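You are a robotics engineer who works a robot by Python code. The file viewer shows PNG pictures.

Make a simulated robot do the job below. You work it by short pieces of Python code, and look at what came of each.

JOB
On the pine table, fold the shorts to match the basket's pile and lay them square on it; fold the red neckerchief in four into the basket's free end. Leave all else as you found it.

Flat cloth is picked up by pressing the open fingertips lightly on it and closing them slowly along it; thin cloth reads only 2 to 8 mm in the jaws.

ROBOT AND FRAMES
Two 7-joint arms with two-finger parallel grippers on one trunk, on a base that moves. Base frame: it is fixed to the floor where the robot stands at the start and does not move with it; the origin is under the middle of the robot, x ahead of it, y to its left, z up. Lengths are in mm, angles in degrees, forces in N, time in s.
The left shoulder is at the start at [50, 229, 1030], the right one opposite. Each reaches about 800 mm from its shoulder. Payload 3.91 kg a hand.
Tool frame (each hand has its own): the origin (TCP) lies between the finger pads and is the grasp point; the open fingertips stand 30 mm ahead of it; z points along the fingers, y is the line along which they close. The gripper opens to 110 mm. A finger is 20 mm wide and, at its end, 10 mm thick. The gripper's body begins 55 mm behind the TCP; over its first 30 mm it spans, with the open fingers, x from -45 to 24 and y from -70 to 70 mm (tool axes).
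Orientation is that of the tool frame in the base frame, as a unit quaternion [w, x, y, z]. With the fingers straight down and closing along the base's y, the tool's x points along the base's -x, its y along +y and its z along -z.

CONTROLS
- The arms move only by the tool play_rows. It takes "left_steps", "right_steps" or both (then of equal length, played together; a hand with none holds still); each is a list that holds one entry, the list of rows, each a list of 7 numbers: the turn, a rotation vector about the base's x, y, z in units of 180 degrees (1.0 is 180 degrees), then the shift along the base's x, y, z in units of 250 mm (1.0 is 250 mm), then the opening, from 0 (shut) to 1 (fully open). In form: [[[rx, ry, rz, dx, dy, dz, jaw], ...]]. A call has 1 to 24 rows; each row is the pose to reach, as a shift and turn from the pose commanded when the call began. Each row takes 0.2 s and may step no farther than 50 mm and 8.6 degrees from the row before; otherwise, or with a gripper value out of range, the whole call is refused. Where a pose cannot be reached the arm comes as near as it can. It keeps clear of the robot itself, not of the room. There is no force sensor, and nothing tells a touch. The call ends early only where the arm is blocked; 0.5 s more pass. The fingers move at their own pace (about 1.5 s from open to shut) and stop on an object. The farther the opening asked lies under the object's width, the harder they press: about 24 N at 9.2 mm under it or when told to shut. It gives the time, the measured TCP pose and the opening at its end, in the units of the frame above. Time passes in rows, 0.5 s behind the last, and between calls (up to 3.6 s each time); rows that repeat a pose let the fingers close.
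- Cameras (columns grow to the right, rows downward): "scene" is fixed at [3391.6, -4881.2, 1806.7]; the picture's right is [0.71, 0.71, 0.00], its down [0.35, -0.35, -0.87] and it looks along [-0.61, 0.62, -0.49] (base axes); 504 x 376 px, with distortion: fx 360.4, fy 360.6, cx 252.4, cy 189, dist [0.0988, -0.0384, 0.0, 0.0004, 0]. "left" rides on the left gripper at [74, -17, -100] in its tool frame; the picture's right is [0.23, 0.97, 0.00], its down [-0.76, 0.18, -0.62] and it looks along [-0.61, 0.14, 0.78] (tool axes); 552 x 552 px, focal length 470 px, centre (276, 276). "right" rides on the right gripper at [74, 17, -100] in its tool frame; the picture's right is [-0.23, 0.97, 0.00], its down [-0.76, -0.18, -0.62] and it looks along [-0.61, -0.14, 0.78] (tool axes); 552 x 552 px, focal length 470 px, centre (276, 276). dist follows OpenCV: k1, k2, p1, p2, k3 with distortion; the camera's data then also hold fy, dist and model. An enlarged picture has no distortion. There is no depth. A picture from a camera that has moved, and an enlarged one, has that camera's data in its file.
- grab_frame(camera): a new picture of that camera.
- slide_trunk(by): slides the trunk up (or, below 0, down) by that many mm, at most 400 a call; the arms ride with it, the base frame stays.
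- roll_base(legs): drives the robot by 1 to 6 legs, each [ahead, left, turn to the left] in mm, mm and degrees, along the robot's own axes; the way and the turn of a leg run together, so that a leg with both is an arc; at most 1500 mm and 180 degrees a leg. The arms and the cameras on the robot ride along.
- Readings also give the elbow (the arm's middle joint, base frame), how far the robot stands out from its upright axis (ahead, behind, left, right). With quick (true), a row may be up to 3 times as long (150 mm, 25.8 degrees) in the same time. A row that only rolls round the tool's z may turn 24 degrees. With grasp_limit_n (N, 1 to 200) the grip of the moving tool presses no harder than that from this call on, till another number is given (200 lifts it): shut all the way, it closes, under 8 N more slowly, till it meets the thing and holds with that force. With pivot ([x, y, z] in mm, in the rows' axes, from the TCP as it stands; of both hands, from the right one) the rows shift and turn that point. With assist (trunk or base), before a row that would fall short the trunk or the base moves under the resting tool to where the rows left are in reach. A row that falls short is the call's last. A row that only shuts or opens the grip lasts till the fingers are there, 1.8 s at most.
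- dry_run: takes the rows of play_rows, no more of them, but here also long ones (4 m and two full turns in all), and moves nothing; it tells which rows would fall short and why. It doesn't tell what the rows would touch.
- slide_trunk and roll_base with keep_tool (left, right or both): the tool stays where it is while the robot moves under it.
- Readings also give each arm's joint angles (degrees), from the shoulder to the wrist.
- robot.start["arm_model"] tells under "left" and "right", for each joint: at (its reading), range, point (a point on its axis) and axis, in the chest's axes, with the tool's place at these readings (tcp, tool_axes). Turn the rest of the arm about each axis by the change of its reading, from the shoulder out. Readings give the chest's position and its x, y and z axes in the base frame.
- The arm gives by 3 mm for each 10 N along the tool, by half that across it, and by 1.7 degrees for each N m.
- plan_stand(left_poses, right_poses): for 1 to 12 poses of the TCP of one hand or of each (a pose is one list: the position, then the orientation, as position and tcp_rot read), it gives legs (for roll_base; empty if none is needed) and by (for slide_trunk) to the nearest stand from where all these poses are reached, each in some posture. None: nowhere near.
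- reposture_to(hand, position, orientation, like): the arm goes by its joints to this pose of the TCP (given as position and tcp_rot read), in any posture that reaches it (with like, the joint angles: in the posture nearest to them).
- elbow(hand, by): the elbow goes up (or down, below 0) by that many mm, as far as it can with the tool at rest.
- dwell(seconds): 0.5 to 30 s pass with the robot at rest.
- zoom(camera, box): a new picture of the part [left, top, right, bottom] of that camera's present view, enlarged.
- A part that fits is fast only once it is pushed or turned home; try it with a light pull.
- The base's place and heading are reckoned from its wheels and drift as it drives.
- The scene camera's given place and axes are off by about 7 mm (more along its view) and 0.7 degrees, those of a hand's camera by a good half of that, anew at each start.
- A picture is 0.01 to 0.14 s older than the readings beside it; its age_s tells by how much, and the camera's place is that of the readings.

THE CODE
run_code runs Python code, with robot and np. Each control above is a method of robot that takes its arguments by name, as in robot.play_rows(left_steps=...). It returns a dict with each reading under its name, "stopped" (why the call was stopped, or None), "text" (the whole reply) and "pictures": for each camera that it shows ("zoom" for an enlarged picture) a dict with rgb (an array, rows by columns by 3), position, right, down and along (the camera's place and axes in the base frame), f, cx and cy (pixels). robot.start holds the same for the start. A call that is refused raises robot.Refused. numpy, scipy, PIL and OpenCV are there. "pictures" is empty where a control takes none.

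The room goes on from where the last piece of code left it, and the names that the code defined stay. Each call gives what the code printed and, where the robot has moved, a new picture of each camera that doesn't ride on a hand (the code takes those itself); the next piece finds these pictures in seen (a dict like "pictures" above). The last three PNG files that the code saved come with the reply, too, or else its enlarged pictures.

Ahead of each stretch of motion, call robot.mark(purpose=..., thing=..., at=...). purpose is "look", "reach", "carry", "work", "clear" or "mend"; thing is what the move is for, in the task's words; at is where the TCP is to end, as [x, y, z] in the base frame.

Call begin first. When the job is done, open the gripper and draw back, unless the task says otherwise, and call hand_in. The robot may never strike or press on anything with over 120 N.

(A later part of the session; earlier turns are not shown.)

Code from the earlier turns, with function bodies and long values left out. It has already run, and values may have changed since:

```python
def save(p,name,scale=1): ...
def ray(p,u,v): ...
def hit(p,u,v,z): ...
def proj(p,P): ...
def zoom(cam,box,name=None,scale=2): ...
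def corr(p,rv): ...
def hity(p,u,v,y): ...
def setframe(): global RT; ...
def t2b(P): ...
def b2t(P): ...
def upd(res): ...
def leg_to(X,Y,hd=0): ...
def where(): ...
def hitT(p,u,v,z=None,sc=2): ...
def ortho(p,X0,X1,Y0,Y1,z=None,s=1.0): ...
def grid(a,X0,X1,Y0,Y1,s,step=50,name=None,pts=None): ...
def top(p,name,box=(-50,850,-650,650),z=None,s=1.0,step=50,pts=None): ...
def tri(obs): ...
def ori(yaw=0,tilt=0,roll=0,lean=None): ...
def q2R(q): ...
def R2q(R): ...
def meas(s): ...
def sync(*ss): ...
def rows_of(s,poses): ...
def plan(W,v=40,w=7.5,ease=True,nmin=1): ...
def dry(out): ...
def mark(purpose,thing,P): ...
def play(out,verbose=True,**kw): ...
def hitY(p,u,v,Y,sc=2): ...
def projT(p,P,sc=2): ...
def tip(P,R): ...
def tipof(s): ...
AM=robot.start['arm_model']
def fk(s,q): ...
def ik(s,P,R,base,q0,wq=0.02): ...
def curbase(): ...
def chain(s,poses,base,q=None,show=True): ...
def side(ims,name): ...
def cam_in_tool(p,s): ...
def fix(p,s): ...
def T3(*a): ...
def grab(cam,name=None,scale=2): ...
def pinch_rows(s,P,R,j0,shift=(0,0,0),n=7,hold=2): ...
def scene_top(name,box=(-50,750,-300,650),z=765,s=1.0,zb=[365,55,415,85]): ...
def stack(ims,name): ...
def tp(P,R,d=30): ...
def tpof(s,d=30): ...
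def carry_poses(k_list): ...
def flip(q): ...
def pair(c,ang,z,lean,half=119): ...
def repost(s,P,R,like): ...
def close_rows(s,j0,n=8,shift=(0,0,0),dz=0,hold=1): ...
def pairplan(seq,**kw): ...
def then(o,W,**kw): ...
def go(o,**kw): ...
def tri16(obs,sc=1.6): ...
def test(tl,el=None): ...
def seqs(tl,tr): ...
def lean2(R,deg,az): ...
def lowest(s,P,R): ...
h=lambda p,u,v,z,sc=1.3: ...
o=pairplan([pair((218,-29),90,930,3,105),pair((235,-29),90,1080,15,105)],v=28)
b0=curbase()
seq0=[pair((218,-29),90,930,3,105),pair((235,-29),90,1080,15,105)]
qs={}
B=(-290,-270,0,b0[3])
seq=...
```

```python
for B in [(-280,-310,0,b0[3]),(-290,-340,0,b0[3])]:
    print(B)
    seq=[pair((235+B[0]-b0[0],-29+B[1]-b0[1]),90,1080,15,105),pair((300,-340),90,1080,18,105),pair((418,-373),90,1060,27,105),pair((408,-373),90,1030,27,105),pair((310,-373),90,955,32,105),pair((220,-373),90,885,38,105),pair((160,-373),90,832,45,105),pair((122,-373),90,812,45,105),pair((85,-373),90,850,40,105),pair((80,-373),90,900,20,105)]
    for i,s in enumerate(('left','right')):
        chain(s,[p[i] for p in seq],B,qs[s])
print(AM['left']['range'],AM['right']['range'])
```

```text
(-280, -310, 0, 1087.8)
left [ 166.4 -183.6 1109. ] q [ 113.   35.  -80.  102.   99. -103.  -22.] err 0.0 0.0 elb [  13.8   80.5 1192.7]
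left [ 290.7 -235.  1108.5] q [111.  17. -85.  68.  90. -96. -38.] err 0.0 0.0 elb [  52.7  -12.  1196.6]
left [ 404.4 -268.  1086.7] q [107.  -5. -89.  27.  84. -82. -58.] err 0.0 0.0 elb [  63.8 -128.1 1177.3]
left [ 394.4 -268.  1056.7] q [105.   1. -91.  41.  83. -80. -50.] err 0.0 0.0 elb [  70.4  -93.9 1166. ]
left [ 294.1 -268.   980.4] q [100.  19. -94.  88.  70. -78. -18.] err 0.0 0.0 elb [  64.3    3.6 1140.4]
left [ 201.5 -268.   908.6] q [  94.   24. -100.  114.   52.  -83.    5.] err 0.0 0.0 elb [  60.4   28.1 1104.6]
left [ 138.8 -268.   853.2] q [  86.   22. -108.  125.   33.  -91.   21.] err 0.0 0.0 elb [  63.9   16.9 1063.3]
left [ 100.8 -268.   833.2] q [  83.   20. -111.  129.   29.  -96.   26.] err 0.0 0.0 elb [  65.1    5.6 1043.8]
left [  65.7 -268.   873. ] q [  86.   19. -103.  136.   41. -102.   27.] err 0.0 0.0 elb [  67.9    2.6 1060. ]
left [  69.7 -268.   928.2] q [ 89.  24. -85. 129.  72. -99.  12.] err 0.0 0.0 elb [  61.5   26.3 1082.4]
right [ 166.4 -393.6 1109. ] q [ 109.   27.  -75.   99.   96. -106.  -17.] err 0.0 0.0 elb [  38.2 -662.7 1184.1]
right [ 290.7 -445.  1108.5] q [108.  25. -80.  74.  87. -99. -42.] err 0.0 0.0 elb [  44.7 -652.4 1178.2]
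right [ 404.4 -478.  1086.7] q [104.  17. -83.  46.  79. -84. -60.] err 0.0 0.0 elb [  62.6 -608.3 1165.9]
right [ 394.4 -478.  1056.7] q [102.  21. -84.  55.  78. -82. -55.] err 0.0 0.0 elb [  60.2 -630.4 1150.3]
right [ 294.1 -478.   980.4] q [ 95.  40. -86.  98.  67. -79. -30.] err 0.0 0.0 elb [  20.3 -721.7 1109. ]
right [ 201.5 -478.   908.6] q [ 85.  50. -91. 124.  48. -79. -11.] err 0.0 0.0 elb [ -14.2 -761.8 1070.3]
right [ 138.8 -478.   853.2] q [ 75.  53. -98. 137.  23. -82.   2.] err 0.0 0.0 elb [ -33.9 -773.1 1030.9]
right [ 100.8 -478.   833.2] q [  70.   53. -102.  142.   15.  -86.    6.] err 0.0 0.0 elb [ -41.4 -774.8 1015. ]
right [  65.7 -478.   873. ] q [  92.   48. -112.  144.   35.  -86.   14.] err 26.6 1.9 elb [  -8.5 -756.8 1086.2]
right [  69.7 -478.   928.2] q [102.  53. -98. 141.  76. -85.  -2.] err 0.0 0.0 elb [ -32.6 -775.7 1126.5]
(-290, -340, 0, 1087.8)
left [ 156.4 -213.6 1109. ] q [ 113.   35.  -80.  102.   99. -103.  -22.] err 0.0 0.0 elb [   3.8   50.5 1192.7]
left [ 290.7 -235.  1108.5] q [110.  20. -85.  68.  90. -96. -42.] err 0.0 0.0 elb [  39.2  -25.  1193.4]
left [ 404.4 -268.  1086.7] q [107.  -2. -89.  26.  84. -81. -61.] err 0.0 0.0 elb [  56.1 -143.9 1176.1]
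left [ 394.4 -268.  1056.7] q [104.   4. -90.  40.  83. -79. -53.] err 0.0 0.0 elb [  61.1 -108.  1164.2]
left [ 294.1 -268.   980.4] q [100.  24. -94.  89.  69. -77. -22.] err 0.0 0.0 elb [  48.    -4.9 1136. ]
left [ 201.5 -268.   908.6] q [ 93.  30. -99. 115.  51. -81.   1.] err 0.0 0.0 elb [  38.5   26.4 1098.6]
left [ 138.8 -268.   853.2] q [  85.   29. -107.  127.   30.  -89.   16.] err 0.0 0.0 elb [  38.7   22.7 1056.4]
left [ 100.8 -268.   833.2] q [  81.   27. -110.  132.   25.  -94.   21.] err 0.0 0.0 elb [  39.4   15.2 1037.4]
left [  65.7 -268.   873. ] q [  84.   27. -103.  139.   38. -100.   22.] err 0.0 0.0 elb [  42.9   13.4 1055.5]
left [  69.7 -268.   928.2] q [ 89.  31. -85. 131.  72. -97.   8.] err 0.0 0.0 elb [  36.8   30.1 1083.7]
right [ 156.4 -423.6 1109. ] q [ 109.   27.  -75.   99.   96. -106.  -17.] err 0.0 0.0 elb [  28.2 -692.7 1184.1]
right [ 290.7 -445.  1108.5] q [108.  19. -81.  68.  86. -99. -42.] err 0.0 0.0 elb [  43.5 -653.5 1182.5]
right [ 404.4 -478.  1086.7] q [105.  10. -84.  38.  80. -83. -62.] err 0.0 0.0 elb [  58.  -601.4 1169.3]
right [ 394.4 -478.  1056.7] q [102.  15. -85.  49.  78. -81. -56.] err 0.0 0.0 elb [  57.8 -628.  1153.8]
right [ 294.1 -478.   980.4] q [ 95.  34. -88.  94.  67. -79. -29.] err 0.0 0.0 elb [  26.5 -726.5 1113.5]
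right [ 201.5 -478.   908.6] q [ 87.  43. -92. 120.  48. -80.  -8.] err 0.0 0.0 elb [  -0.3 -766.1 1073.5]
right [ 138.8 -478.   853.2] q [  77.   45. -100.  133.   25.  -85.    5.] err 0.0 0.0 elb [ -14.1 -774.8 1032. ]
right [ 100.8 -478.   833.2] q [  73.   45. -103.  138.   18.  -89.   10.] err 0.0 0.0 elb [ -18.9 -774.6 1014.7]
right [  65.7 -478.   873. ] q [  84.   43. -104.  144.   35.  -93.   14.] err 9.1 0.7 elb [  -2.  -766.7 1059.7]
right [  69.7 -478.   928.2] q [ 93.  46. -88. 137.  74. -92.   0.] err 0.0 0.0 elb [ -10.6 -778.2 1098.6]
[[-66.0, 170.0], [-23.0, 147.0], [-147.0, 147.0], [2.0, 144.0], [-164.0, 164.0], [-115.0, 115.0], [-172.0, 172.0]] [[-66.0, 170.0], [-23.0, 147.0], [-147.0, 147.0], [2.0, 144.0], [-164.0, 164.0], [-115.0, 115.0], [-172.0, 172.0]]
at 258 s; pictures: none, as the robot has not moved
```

```python
mark('work','shorts',(235,-29,1110))
o=pairplan([pair((218,-29),90,930,3,105),pair((230,-29),90,1075,15,105)],v=26)
r=go(o)
z=zoom('scene',[355,15,445,82],'z.png',2)
pl=grab('left','l.png',1); pr=grab('right','r.png',1)
```

```text
11 rows; every row is in reach
left [ 222.2   76.2 1104.6] err [-0.1  0.2  0.6] rot 0.3 w 8.2 j [111.4, 35.7, -78.9, 103.5, 99.0, -103.2, -20.7] elb [  76.1  342.  1187.9]
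right [ 221.5 -133.3 1103.5] err [-0.7  0.7 -0.5] rot 0.1 w 11.0 j [112.3, 28.0, -80.1, 100.3, 98.8, -101.7, -16.5] elb [  90.7 -408.5 1198.8]
at 262 s; pictures: scene, z.png, l.png, r.png
```

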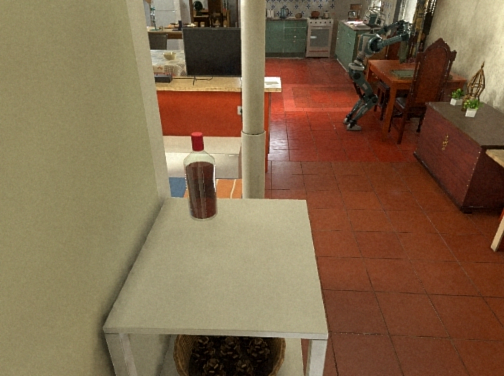

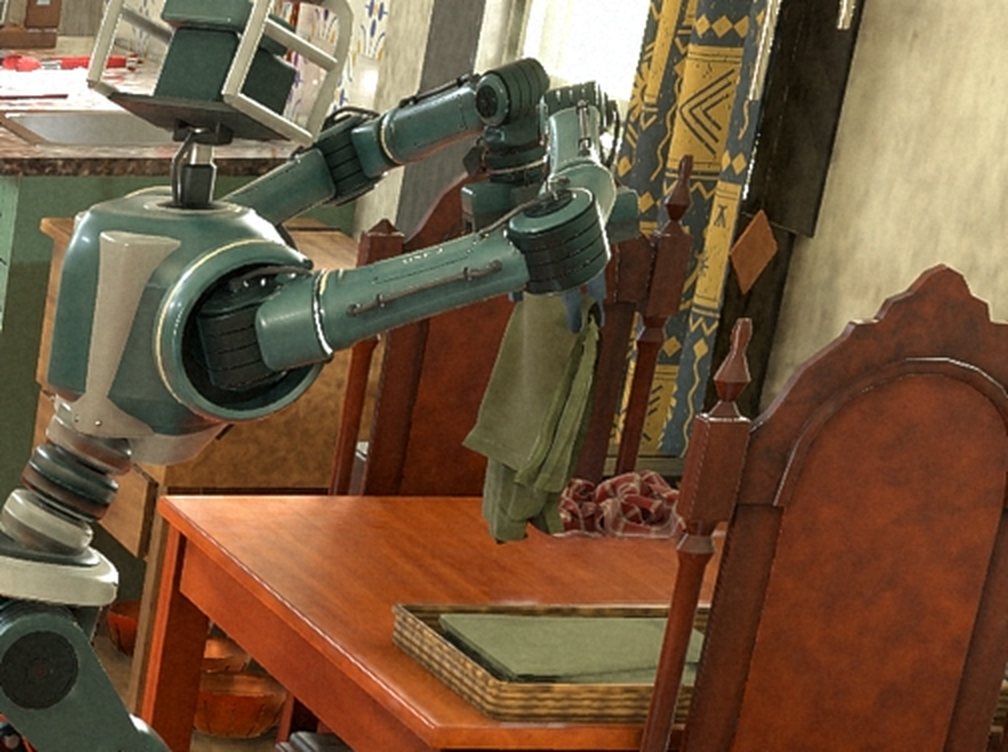

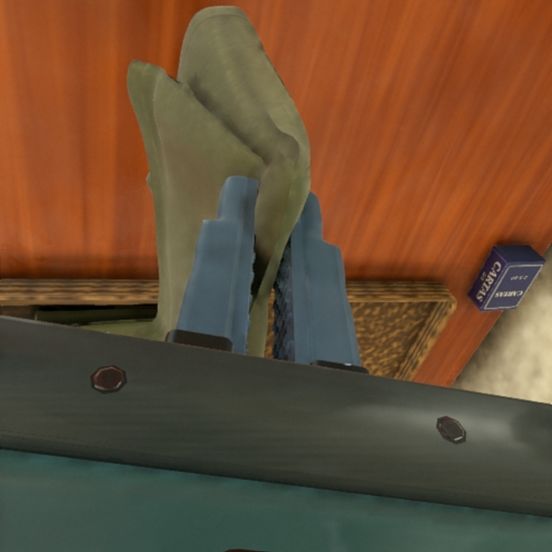

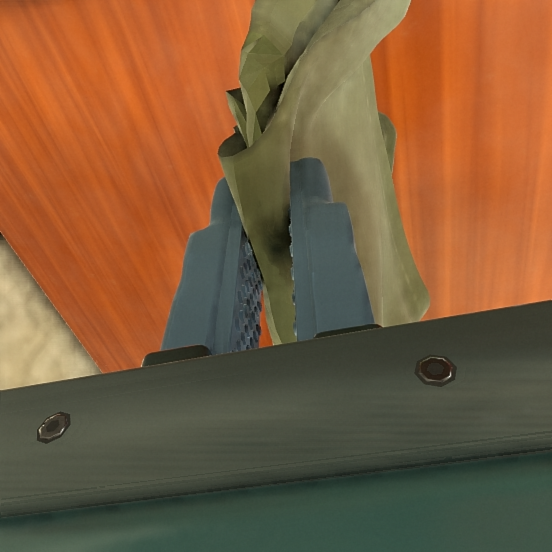

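```python
mark('carry','shorts',(122,-373,835))
r=upd(robot.roll_base(legs=[leg_to(-298,-325,0)])); print(r['stopped']); sync(); where()
z=zoom('scene',[355,15,445,82],'z.png',2)
pl=grab('left','l.png',2); pr=grab('right','r.png',2)
```

```text
None
base T [-292.5 -326.1    0. ] hd 0.1 chest z 1088.1 stands [480.0, 300.0, 460.0, 420.0] t 265.6
left [ 143.6 -194.7 1103.4] w 8.2 j [111.4, 35.9, -78.8, 104.0, 98.8, -103.0, -20.4] elb [  -4.9   71.3 1186.9]
right [ 145.2 -404.3 1103.7] w 11.0 j [112.2, 28.0, -80.1, 100.2, 98.8, -101.8, -16.5] elb [  15.4 -681.  1198.1]
at 267 s; pictures: scene, z.png, l.png, r.png
```

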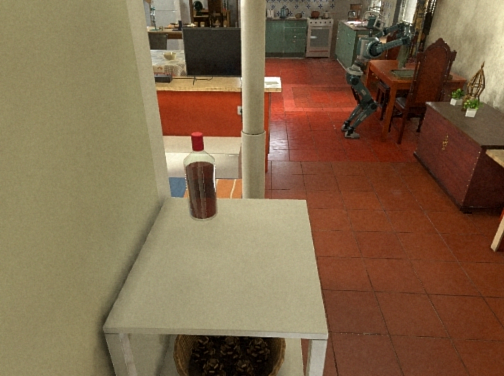

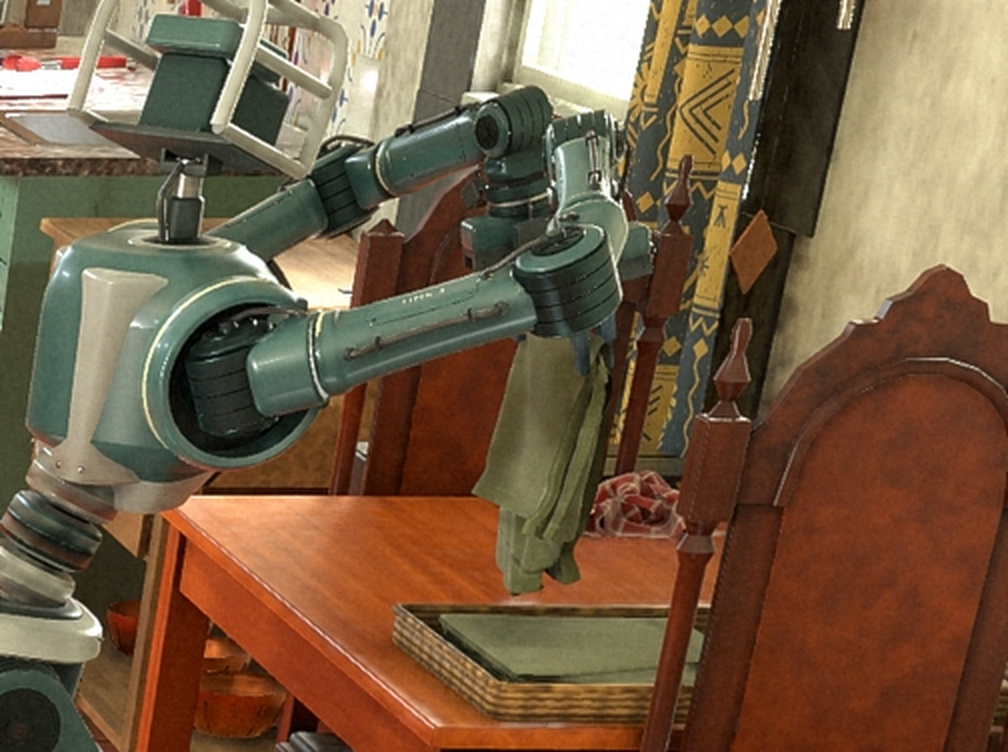

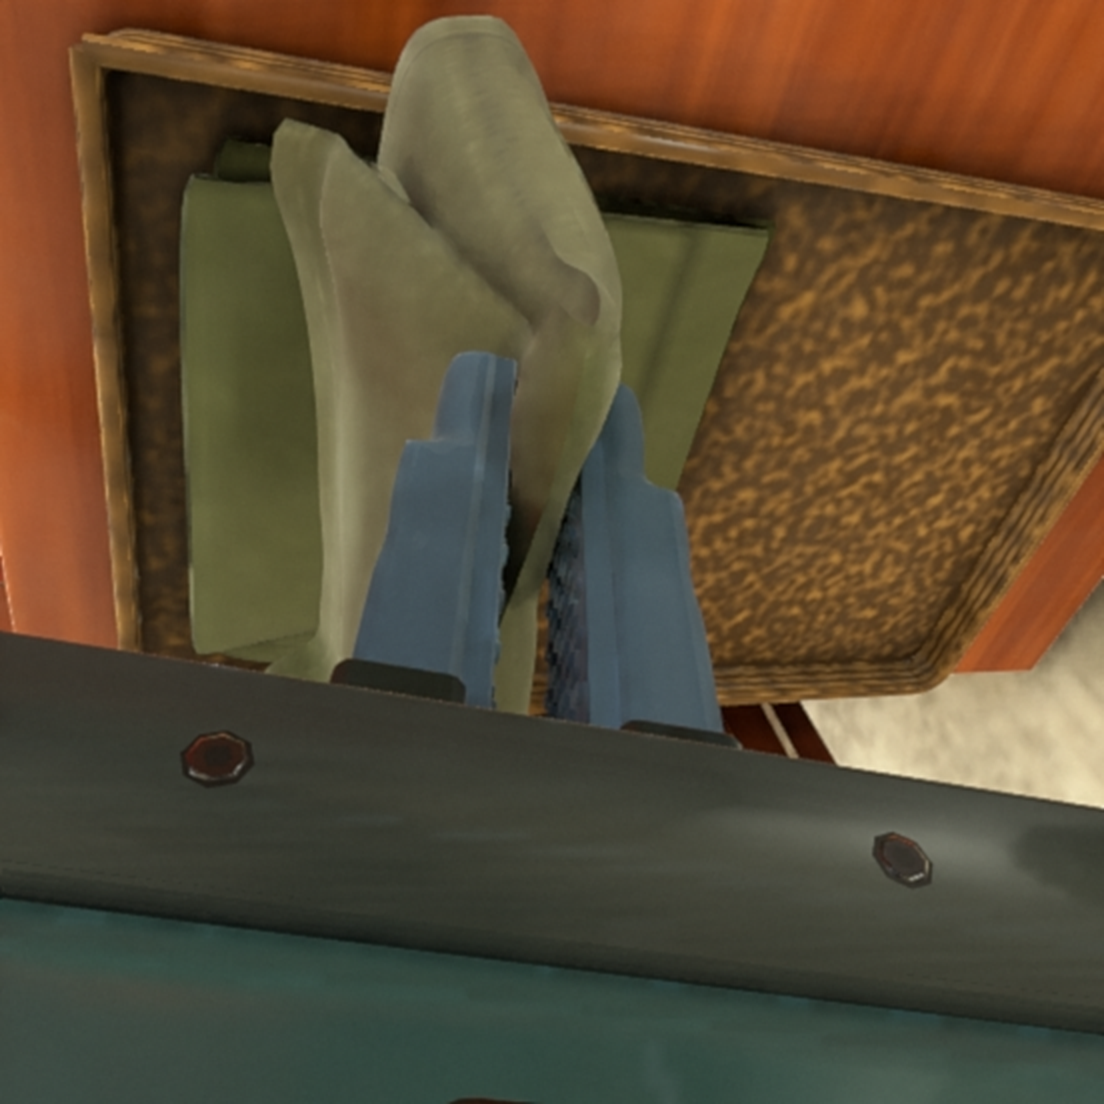

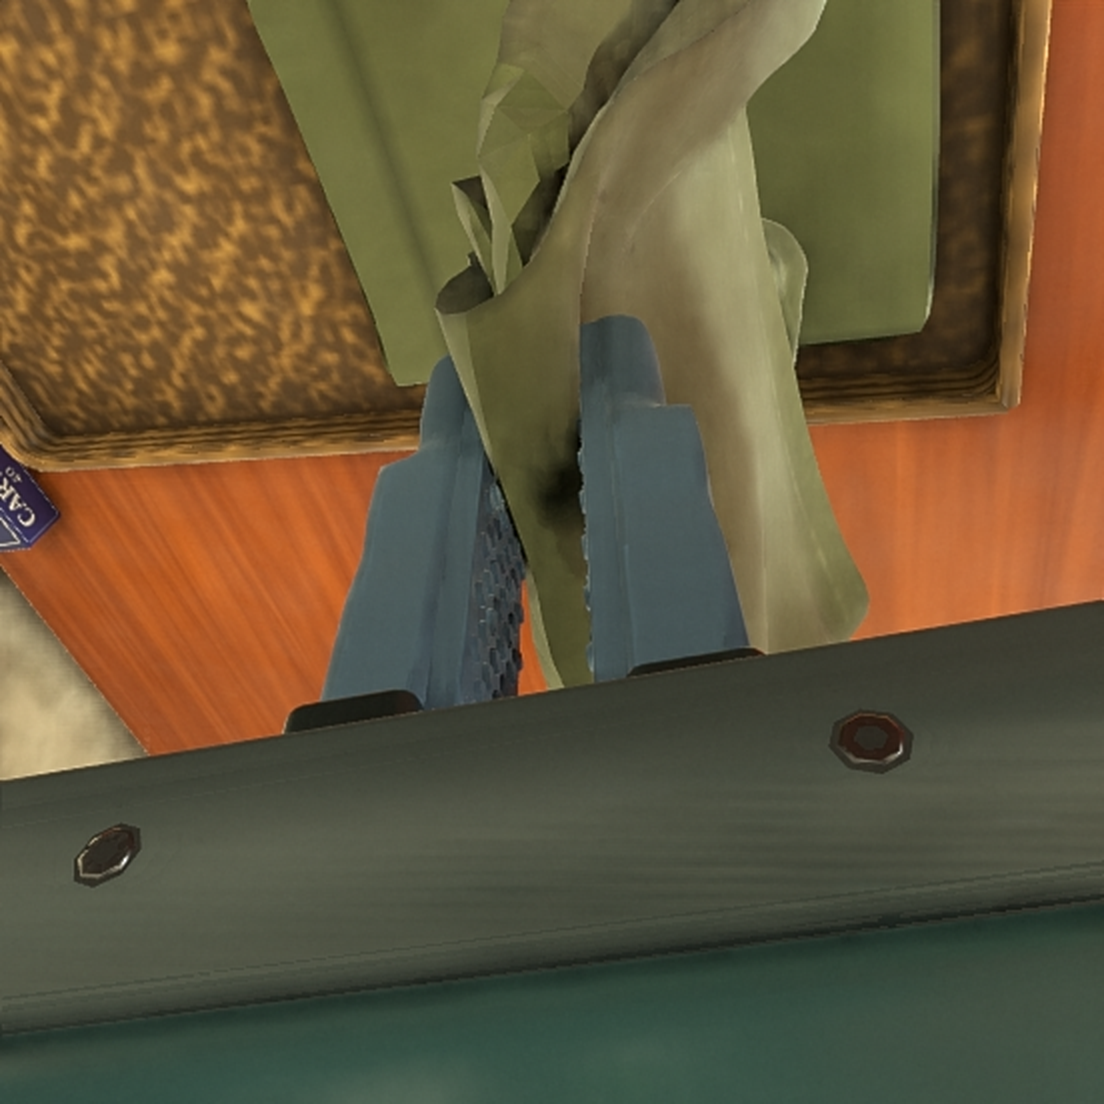

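```python
top(pl,'tl.png',box=(0,700,-650,-150),z=790,s=1.8,step=50)
top(pr,'tr.png',box=(0,700,-650,-150),z=790,s=1.8,step=50)
for n,(u,v) in dict(nearleft=(190,178),farleft=(768,230),nearright=(195,652)).items(): print('L',n,hitT(pl,u,v,790))
for n,(u,v) in dict(nearleft=(925,330),farleft=(397,386)).items(): print('R',n,hitT(pr,u,v,790))
print(tri([(pl,190,178),(pr,925,330)]),tri([(pl,768,230),(pr,397,386)]))
```

```text
L nearleft [  91.2 -270.7  790. ]
L farleft [ 357.3 -256.   790. ]
L nearright [  93.5 -547.5  790. ]
R nearleft [  88.3 -257.1  790. ]
R farleft [ 355.9 -247.9  790. ]
(array([  90.2, -265.2,  805. ]), [1.3, 1.3]) (array([ 350.9, -252.9,  799.1]), [0.6, 0.6])
at 267 s; pictures: tl.png, tr.png
```

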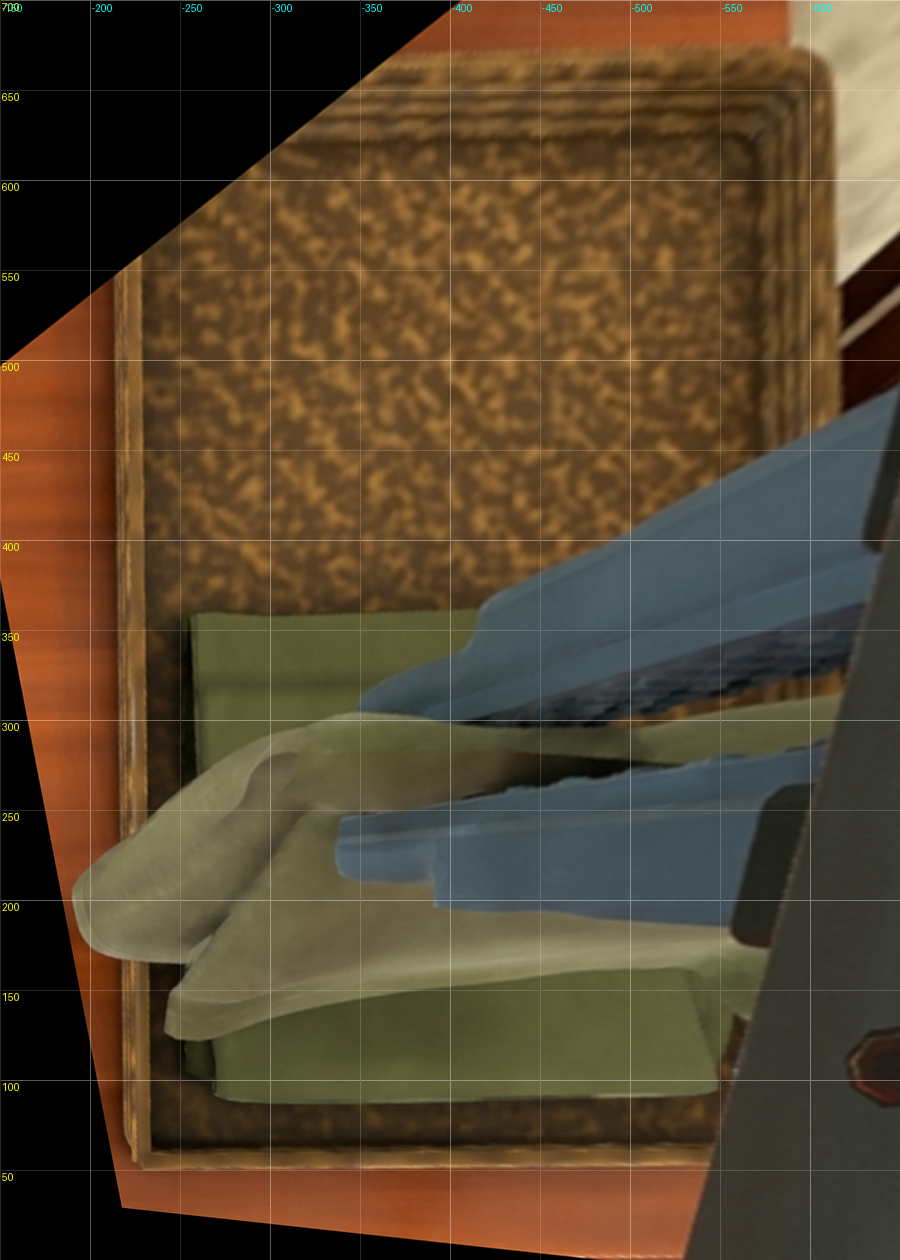

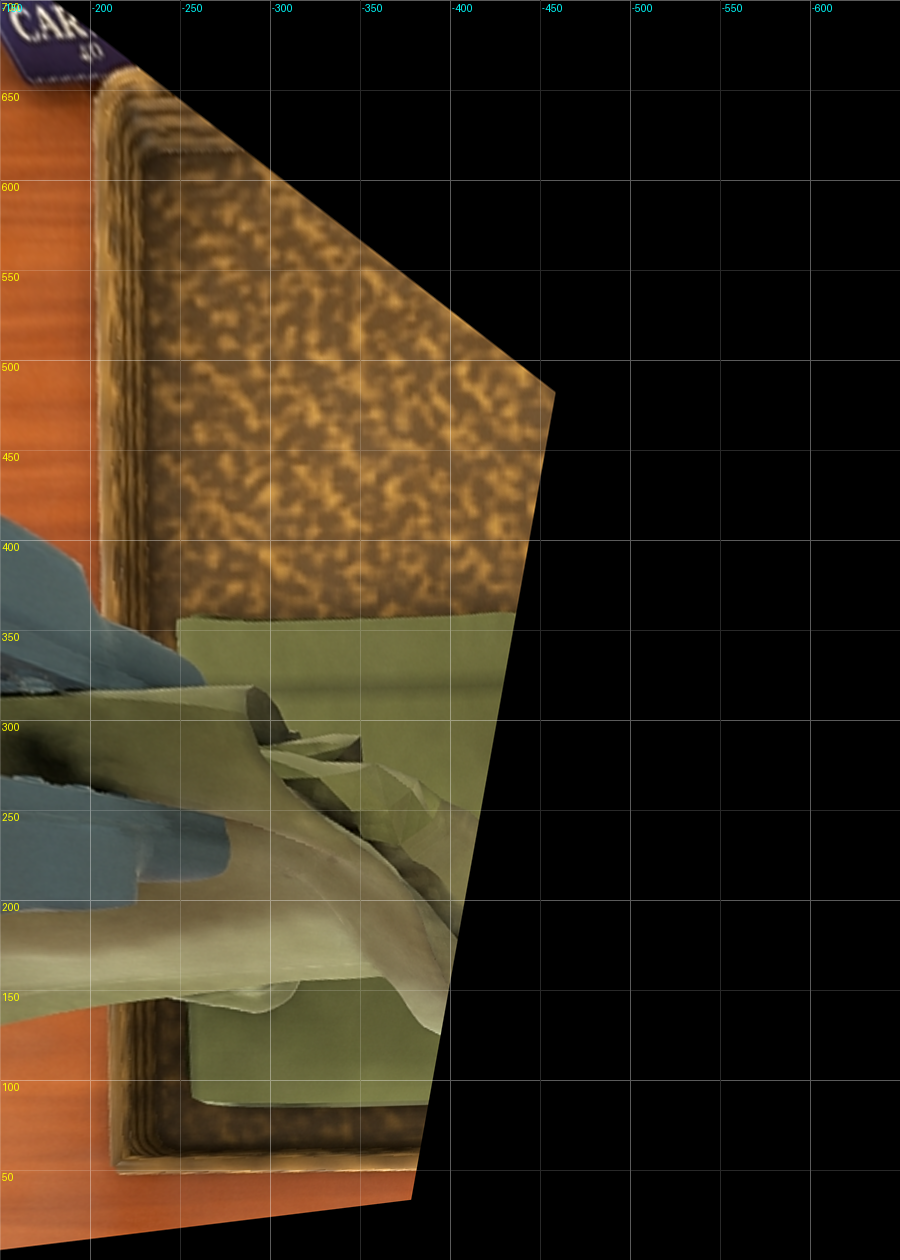

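```python
cY=-386
seq=[pair((290,-352),90,1078,19,105),pair((400,cY),90,1070,26,105),pair((416,cY),90,1048,27,105),pair((400,cY),90,1025,28,105),pair((318,cY),90,962,32,105),pair((262,cY),90,928,35,105),pair((205,cY),90,878,40,105)]
o=pairplan(seq,v=[32,30,14,14,22,22,20])
B=curbase()
for i,s in enumerate(('left','right')): chain(s,[p[i] for p in seq],B)
d=dry(o)
```

```text
left [ 280.2 -247.  1106.4] q [110.  17. -85.  70.  89. -96. -38.] err 0.0 0.0 elb [  40.   -23.4 1193.3]
left [ 386.8 -281.  1097. ] q [108.  -5. -88.  25.  84. -84. -59.] err 0.0 0.0 elb [  49.2 -145.1 1182.3]
left [ 402.4 -281.  1074.7] q [105.  -9. -89.  18.  83. -80. -63.] err 0.0 0.0 elb [  49.5 -163.8 1168.8]
left [ 385.9 -281.  1051.5] q [104.   2. -90.  41.  81. -79. -50.] err 0.0 0.0 elb [  58.8 -106.4 1161.7]
left [ 302.1 -281.   987.4] q [100.  18. -94.  83.  70. -77. -23.] err 0.0 0.0 elb [  53.3  -19.4 1140.4]
left [ 244.8 -281.   952.6] q [ 98.  23. -96. 100.  62. -79.  -9.] err 0.0 0.0 elb [  47.6    5.8 1127.6]
left [ 185.7 -281.   901. ] q [  93.   25. -101.  115.   48.  -83.    7.] err 0.0 0.0 elb [  46.8   14.5 1099.4]
right [ 280.2 -457.  1106.4] q [110.  25. -85.  74.  89. -96. -41.] err 0.0 0.0 elb [  28.4 -669.1 1189.4]
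right [ 386.8 -491.  1097. ] q [107.  16. -88.  45.  84. -84. -60.] err 0.0 0.0 elb [  47.4 -621.2 1179. ]
right [ 402.4 -491.  1074.7] q [105.  15. -88.  42.  83. -81. -62.] err 0.0 0.0 elb [  52.5 -613.5 1167.3]
right [ 385.9 -491.  1051.5] q [103.  21. -89.  56.  81. -79. -54.] err 0.0 0.0 elb [  46.9 -646.1 1156.5]
right [ 302.1 -491.   987.4] q [ 99.  37. -91.  92.  70. -76. -32.] err 0.0 0.0 elb [  14.5 -725.6 1127.4]
right [ 244.8 -491.   952.6] q [ 96.  44. -93. 110.  62. -76. -20.] err 0.0 0.0 elb [  -6.3 -756.  1111.1]
right [ 185.7 -491.   901. ] q [ 89.  49. -98. 125.  45. -77.  -6.] err 0.0 0.0 elb [ -24.3 -776.4 1081.6]
26 rows; left hand would fall short: row 9, 10 (row 9: the arm is stretched; short by 3.0 mm and 0.0 degrees; another posture of the arm reaches the last pose; with assist the robot looks for a place from which the rows are in reach)
at 267 s; pictures: scene
```

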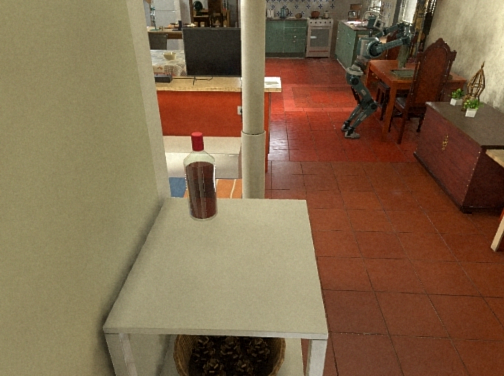

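```python
seq=[pair((290,-352),90,1076,20,105),pair((392,cY),90,1066,28,105),pair((408,cY),90,1046,30,105),pair((394,cY),90,1023,30,105),pair((318,cY),90,962,33,105),pair((262,cY),90,928,36,105),pair((205,cY),90,878,40,105)]
o=pairplan(seq,v=[32,30,14,14,22,22,20])
r=go(o)
z=zoom('scene',[362,30,442,90],'z.png',2)
pl=grab('left','l.png',2); pr=grab('right','r.png',2)
```

```text
25 rows; every row is in reach
left [ 185.8 -281.7  900.7] err [ 0.  -0.7 -0.3] rot 0.3 w 8.0 j [93.9, 23.8, -101.7, 114.2, 48.7, -81.9, 6.8] elb [  43.6   12.1 1103. ]
right [ 185.5 -491.6  901.3] err [-0.3 -0.6  0.3] rot 0.4 w 7.5 j [90.1, 49.3, -98.4, 124.8, 45.5, -75.9, -6.5] elb [ -27.4 -775.5 1085.1]
at 275 s; pictures: scene, z.png, l.png, r.png
```

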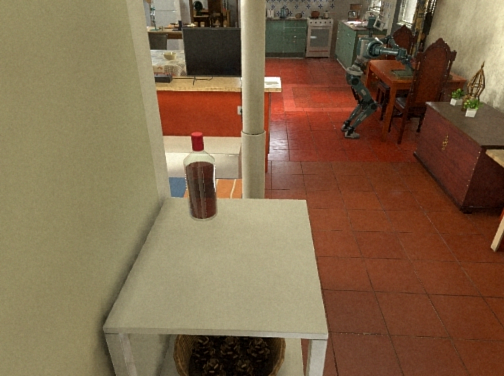

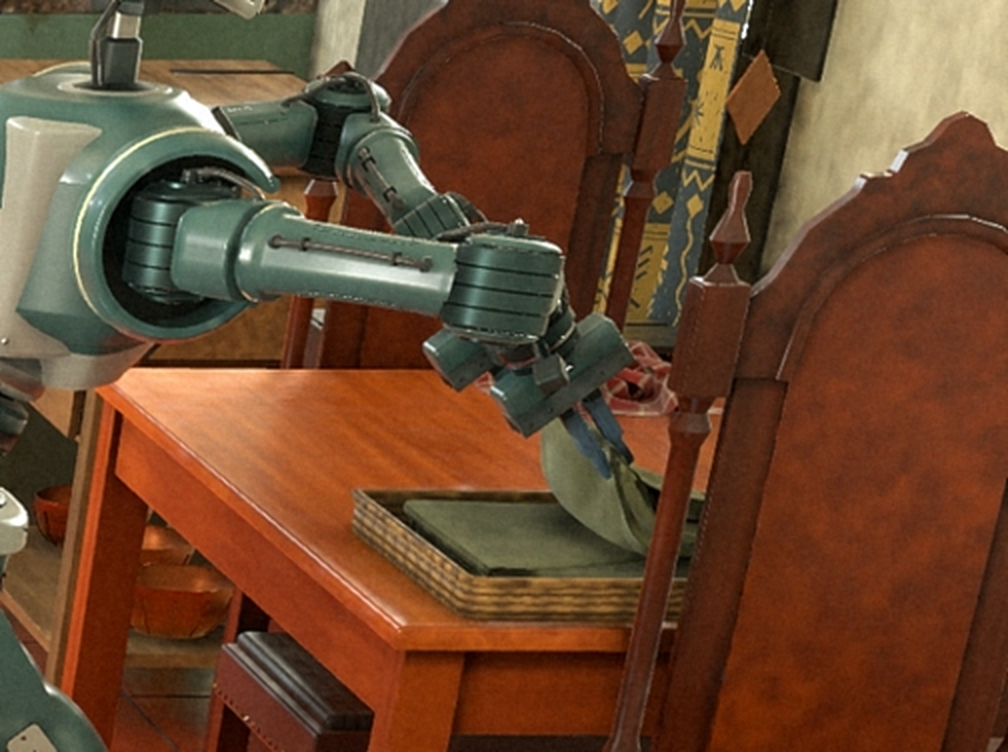

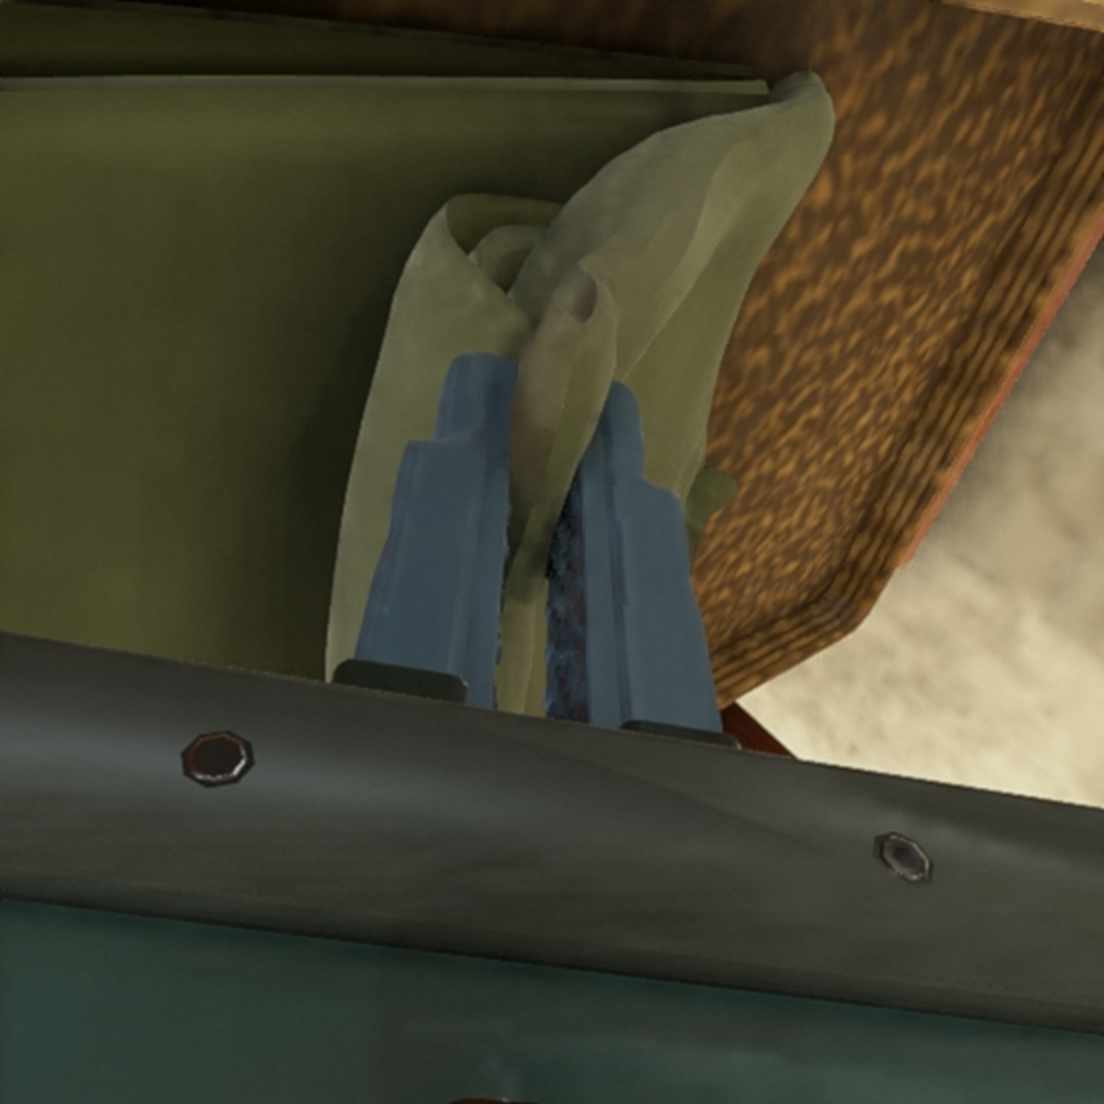

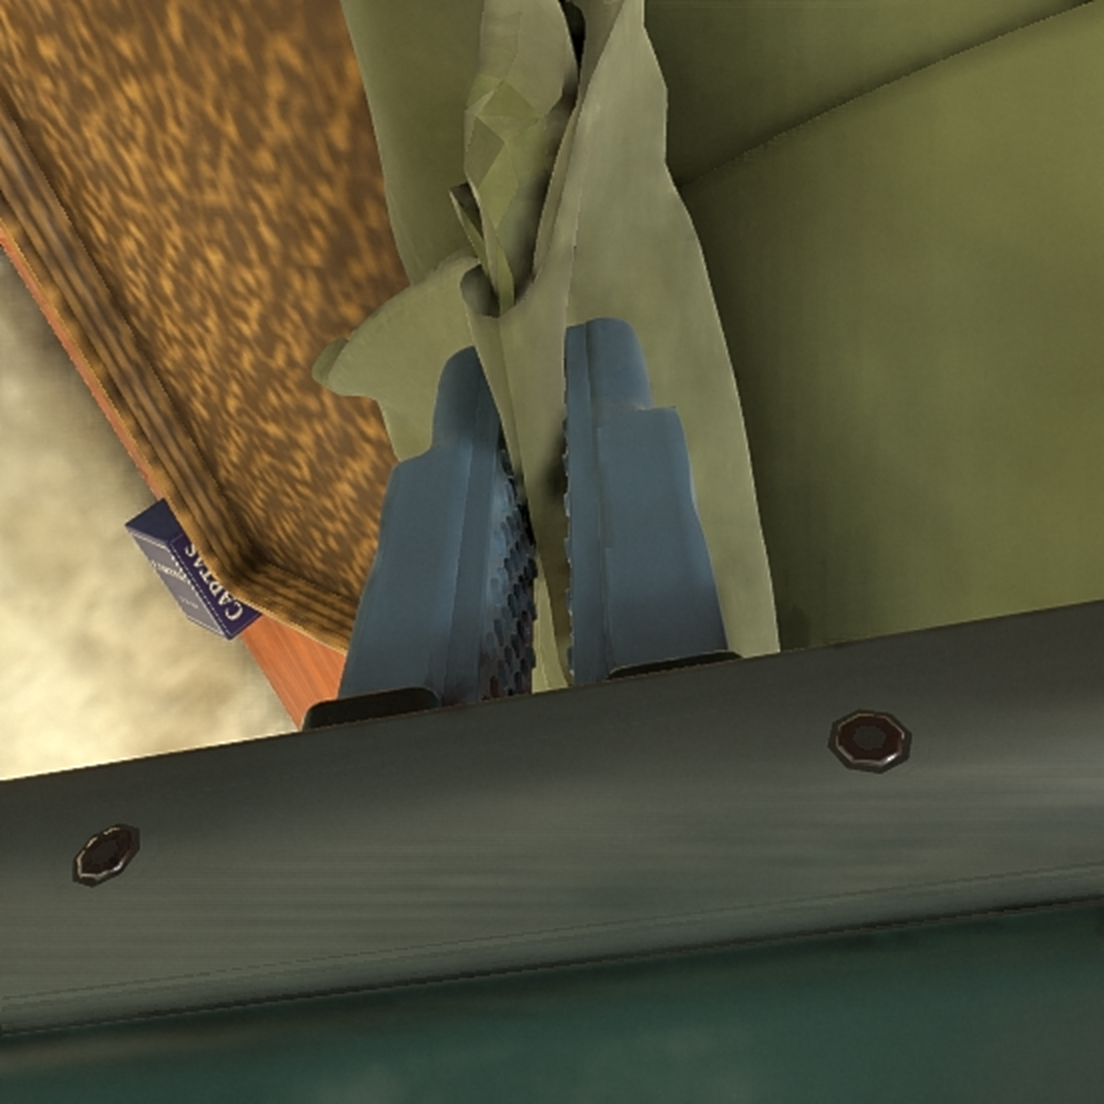

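```python
seq=[pair((168,cY),90,845,43,105),pair((138,cY),90,826,45,105)]
o=pairplan(seq,v=[16,14])
r=go(o)
z=zoom('scene',[380,52,440,90],'z.png',2)
pl=grab('left','l.png',2); pr=grab('right','r.png',2)
```

```text
7 rows; every row is in reach
left [ 116.2 -281.9  846.9] err [-0.6 -0.9 -0.3] rot 0.2 w 8.0 j [86.4, 21.1, -110.1, 125.5, 32.0, -90.9, 22.6] elb [  47.5   -1.3 1065.1]
right [ 116.7 -492.3  847.1] err [-0.1 -1.3 -0.1] rot 0.5 w 7.5 j [79.1, 51.8, -105.4, 137.2, 21.9, -81.3, 7.2] elb [ -42.3 -785.  1046. ]
at 276 s; pictures: scene, z.png, l.png, r.png
```

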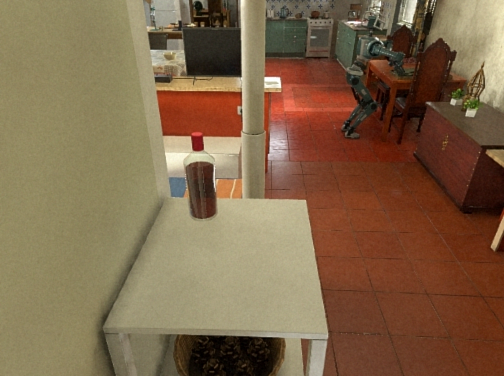

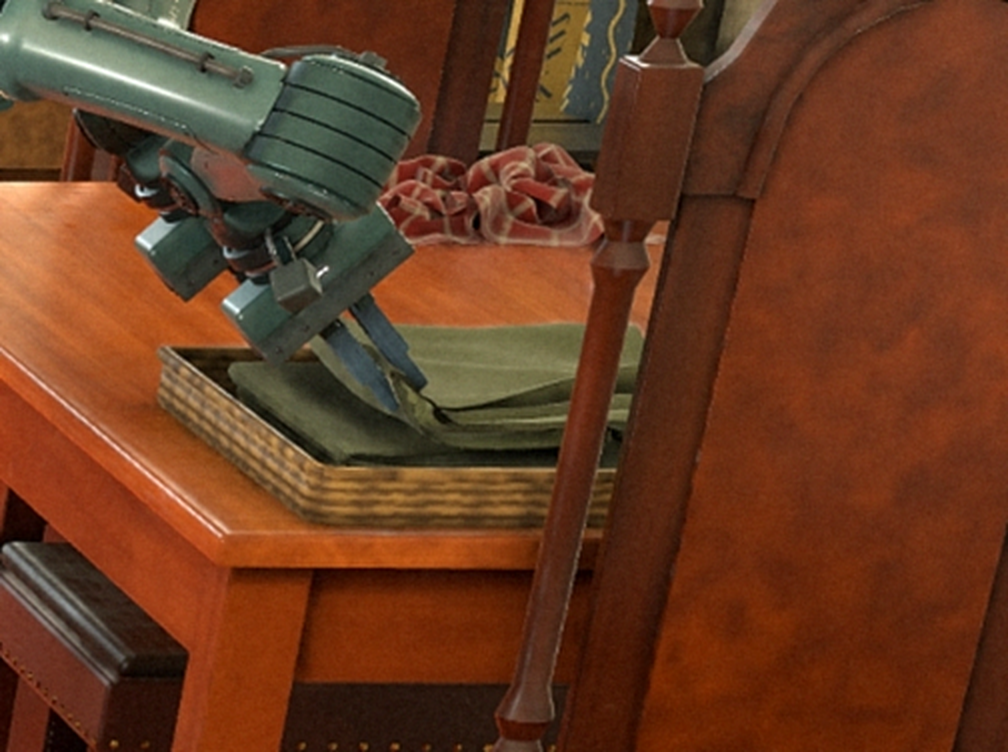

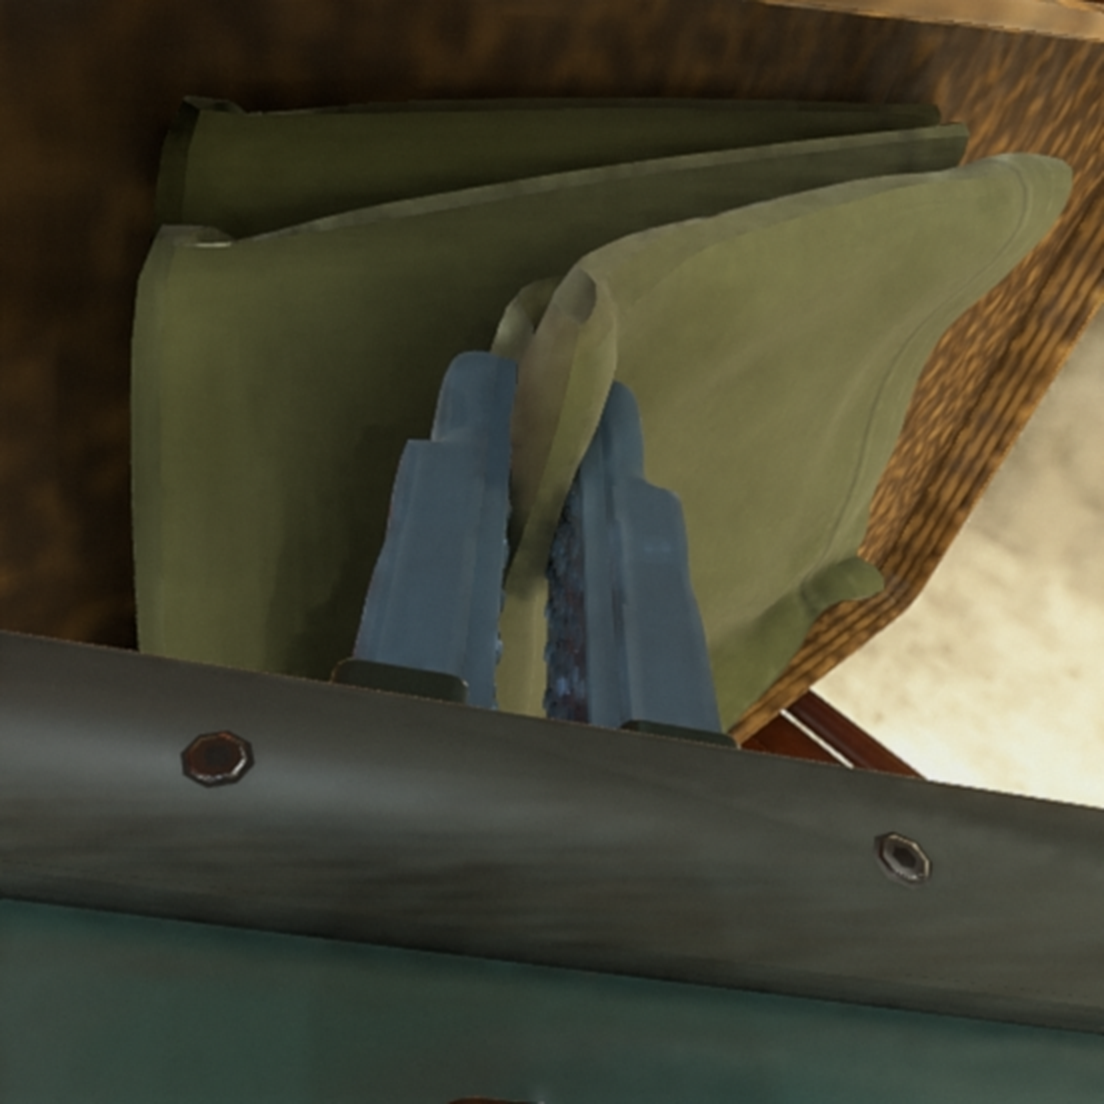

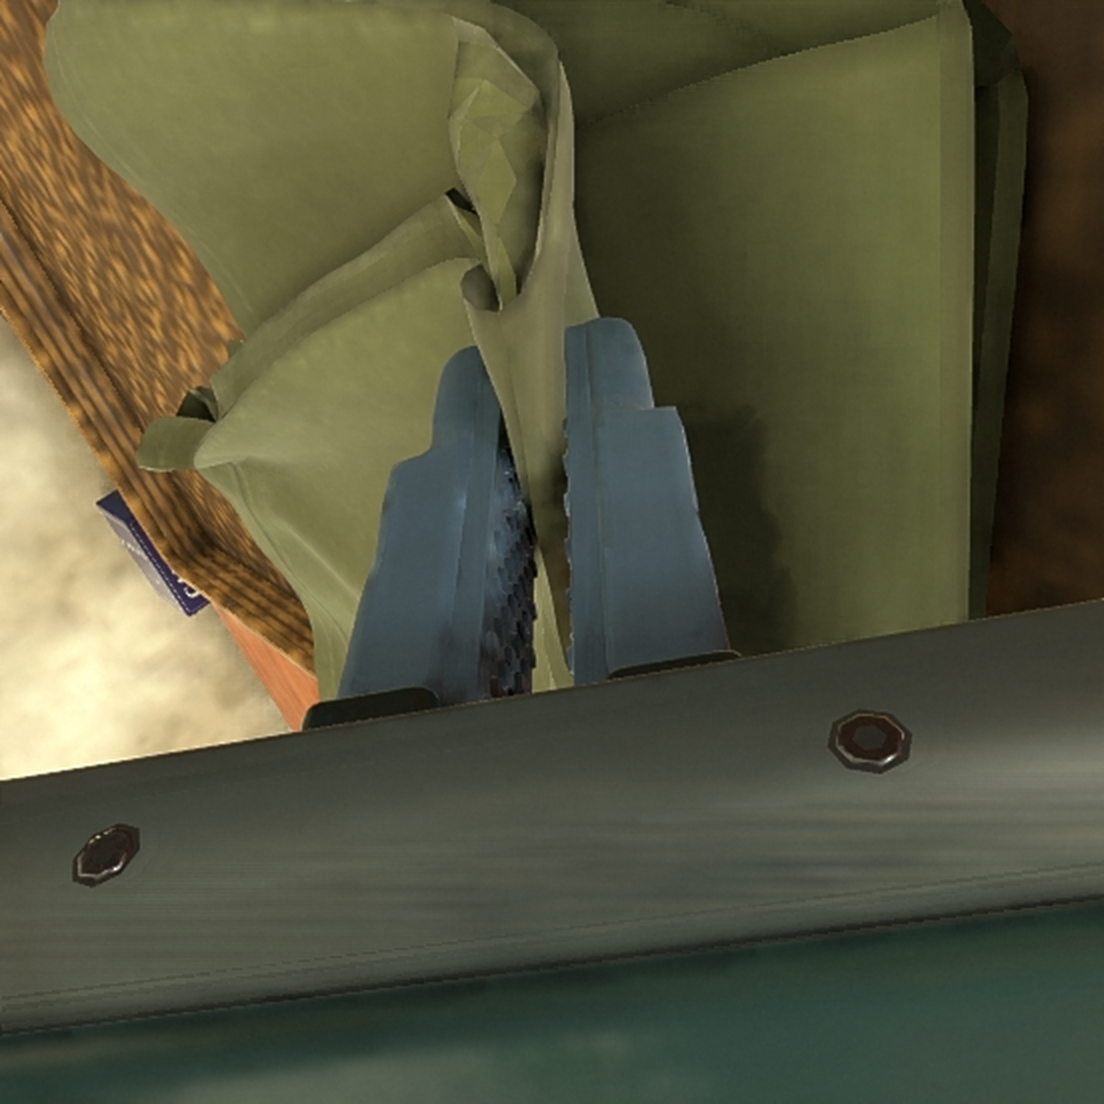

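```python
pl3,pr3=pl,pr
top(pl,'tl.png',box=(20,480,-620,-200),z=800,s=2.2,step=50)
top(pr,'tr.png',box=(20,480,-620,-200),z=800,s=2.2,step=50)
for z in (780,790,800):
    print(z,'L pile nearleft',hitT(pl,160,228,z),'farleft',hitT(pl,968,126,z),'ours waist',hitT(pl,1060,165,z+10),'R pile nearright',hitT(pr,965,5,z),hitT(pr,970,600,z))
print(tri([(pl,880,575),(pr,142,460)]))
```

```text
780 L pile nearleft [  99.  -267.7  780. ] farleft [ 381.3 -256.3  780. ] ours waist [ 465.7 -268.7  790. ] R pile nearright [  97.8 -530.   780. ] [  93.4 -431.2  780. ]
790 L pile nearleft [  93.9 -263.   790. ] farleft [ 354.6 -252.5  790. ] ours waist [ 429.7 -263.6  800. ] R pile nearright [  92.9 -532.6  790. ] [  88.9 -441.6  790. ]
800 L pile nearleft [  88.9 -258.4  800. ] farleft [ 327.9 -248.8  800. ] ours waist [ 393.8 -258.5  810. ] R pile nearright [  88.  -535.1  800. ] [  84.3 -452.   800. ]
(array([ 371.9, -413.6,  833.4]), [1.2, 1.2])
at 276 s; pictures: tl.png, tr.png
```

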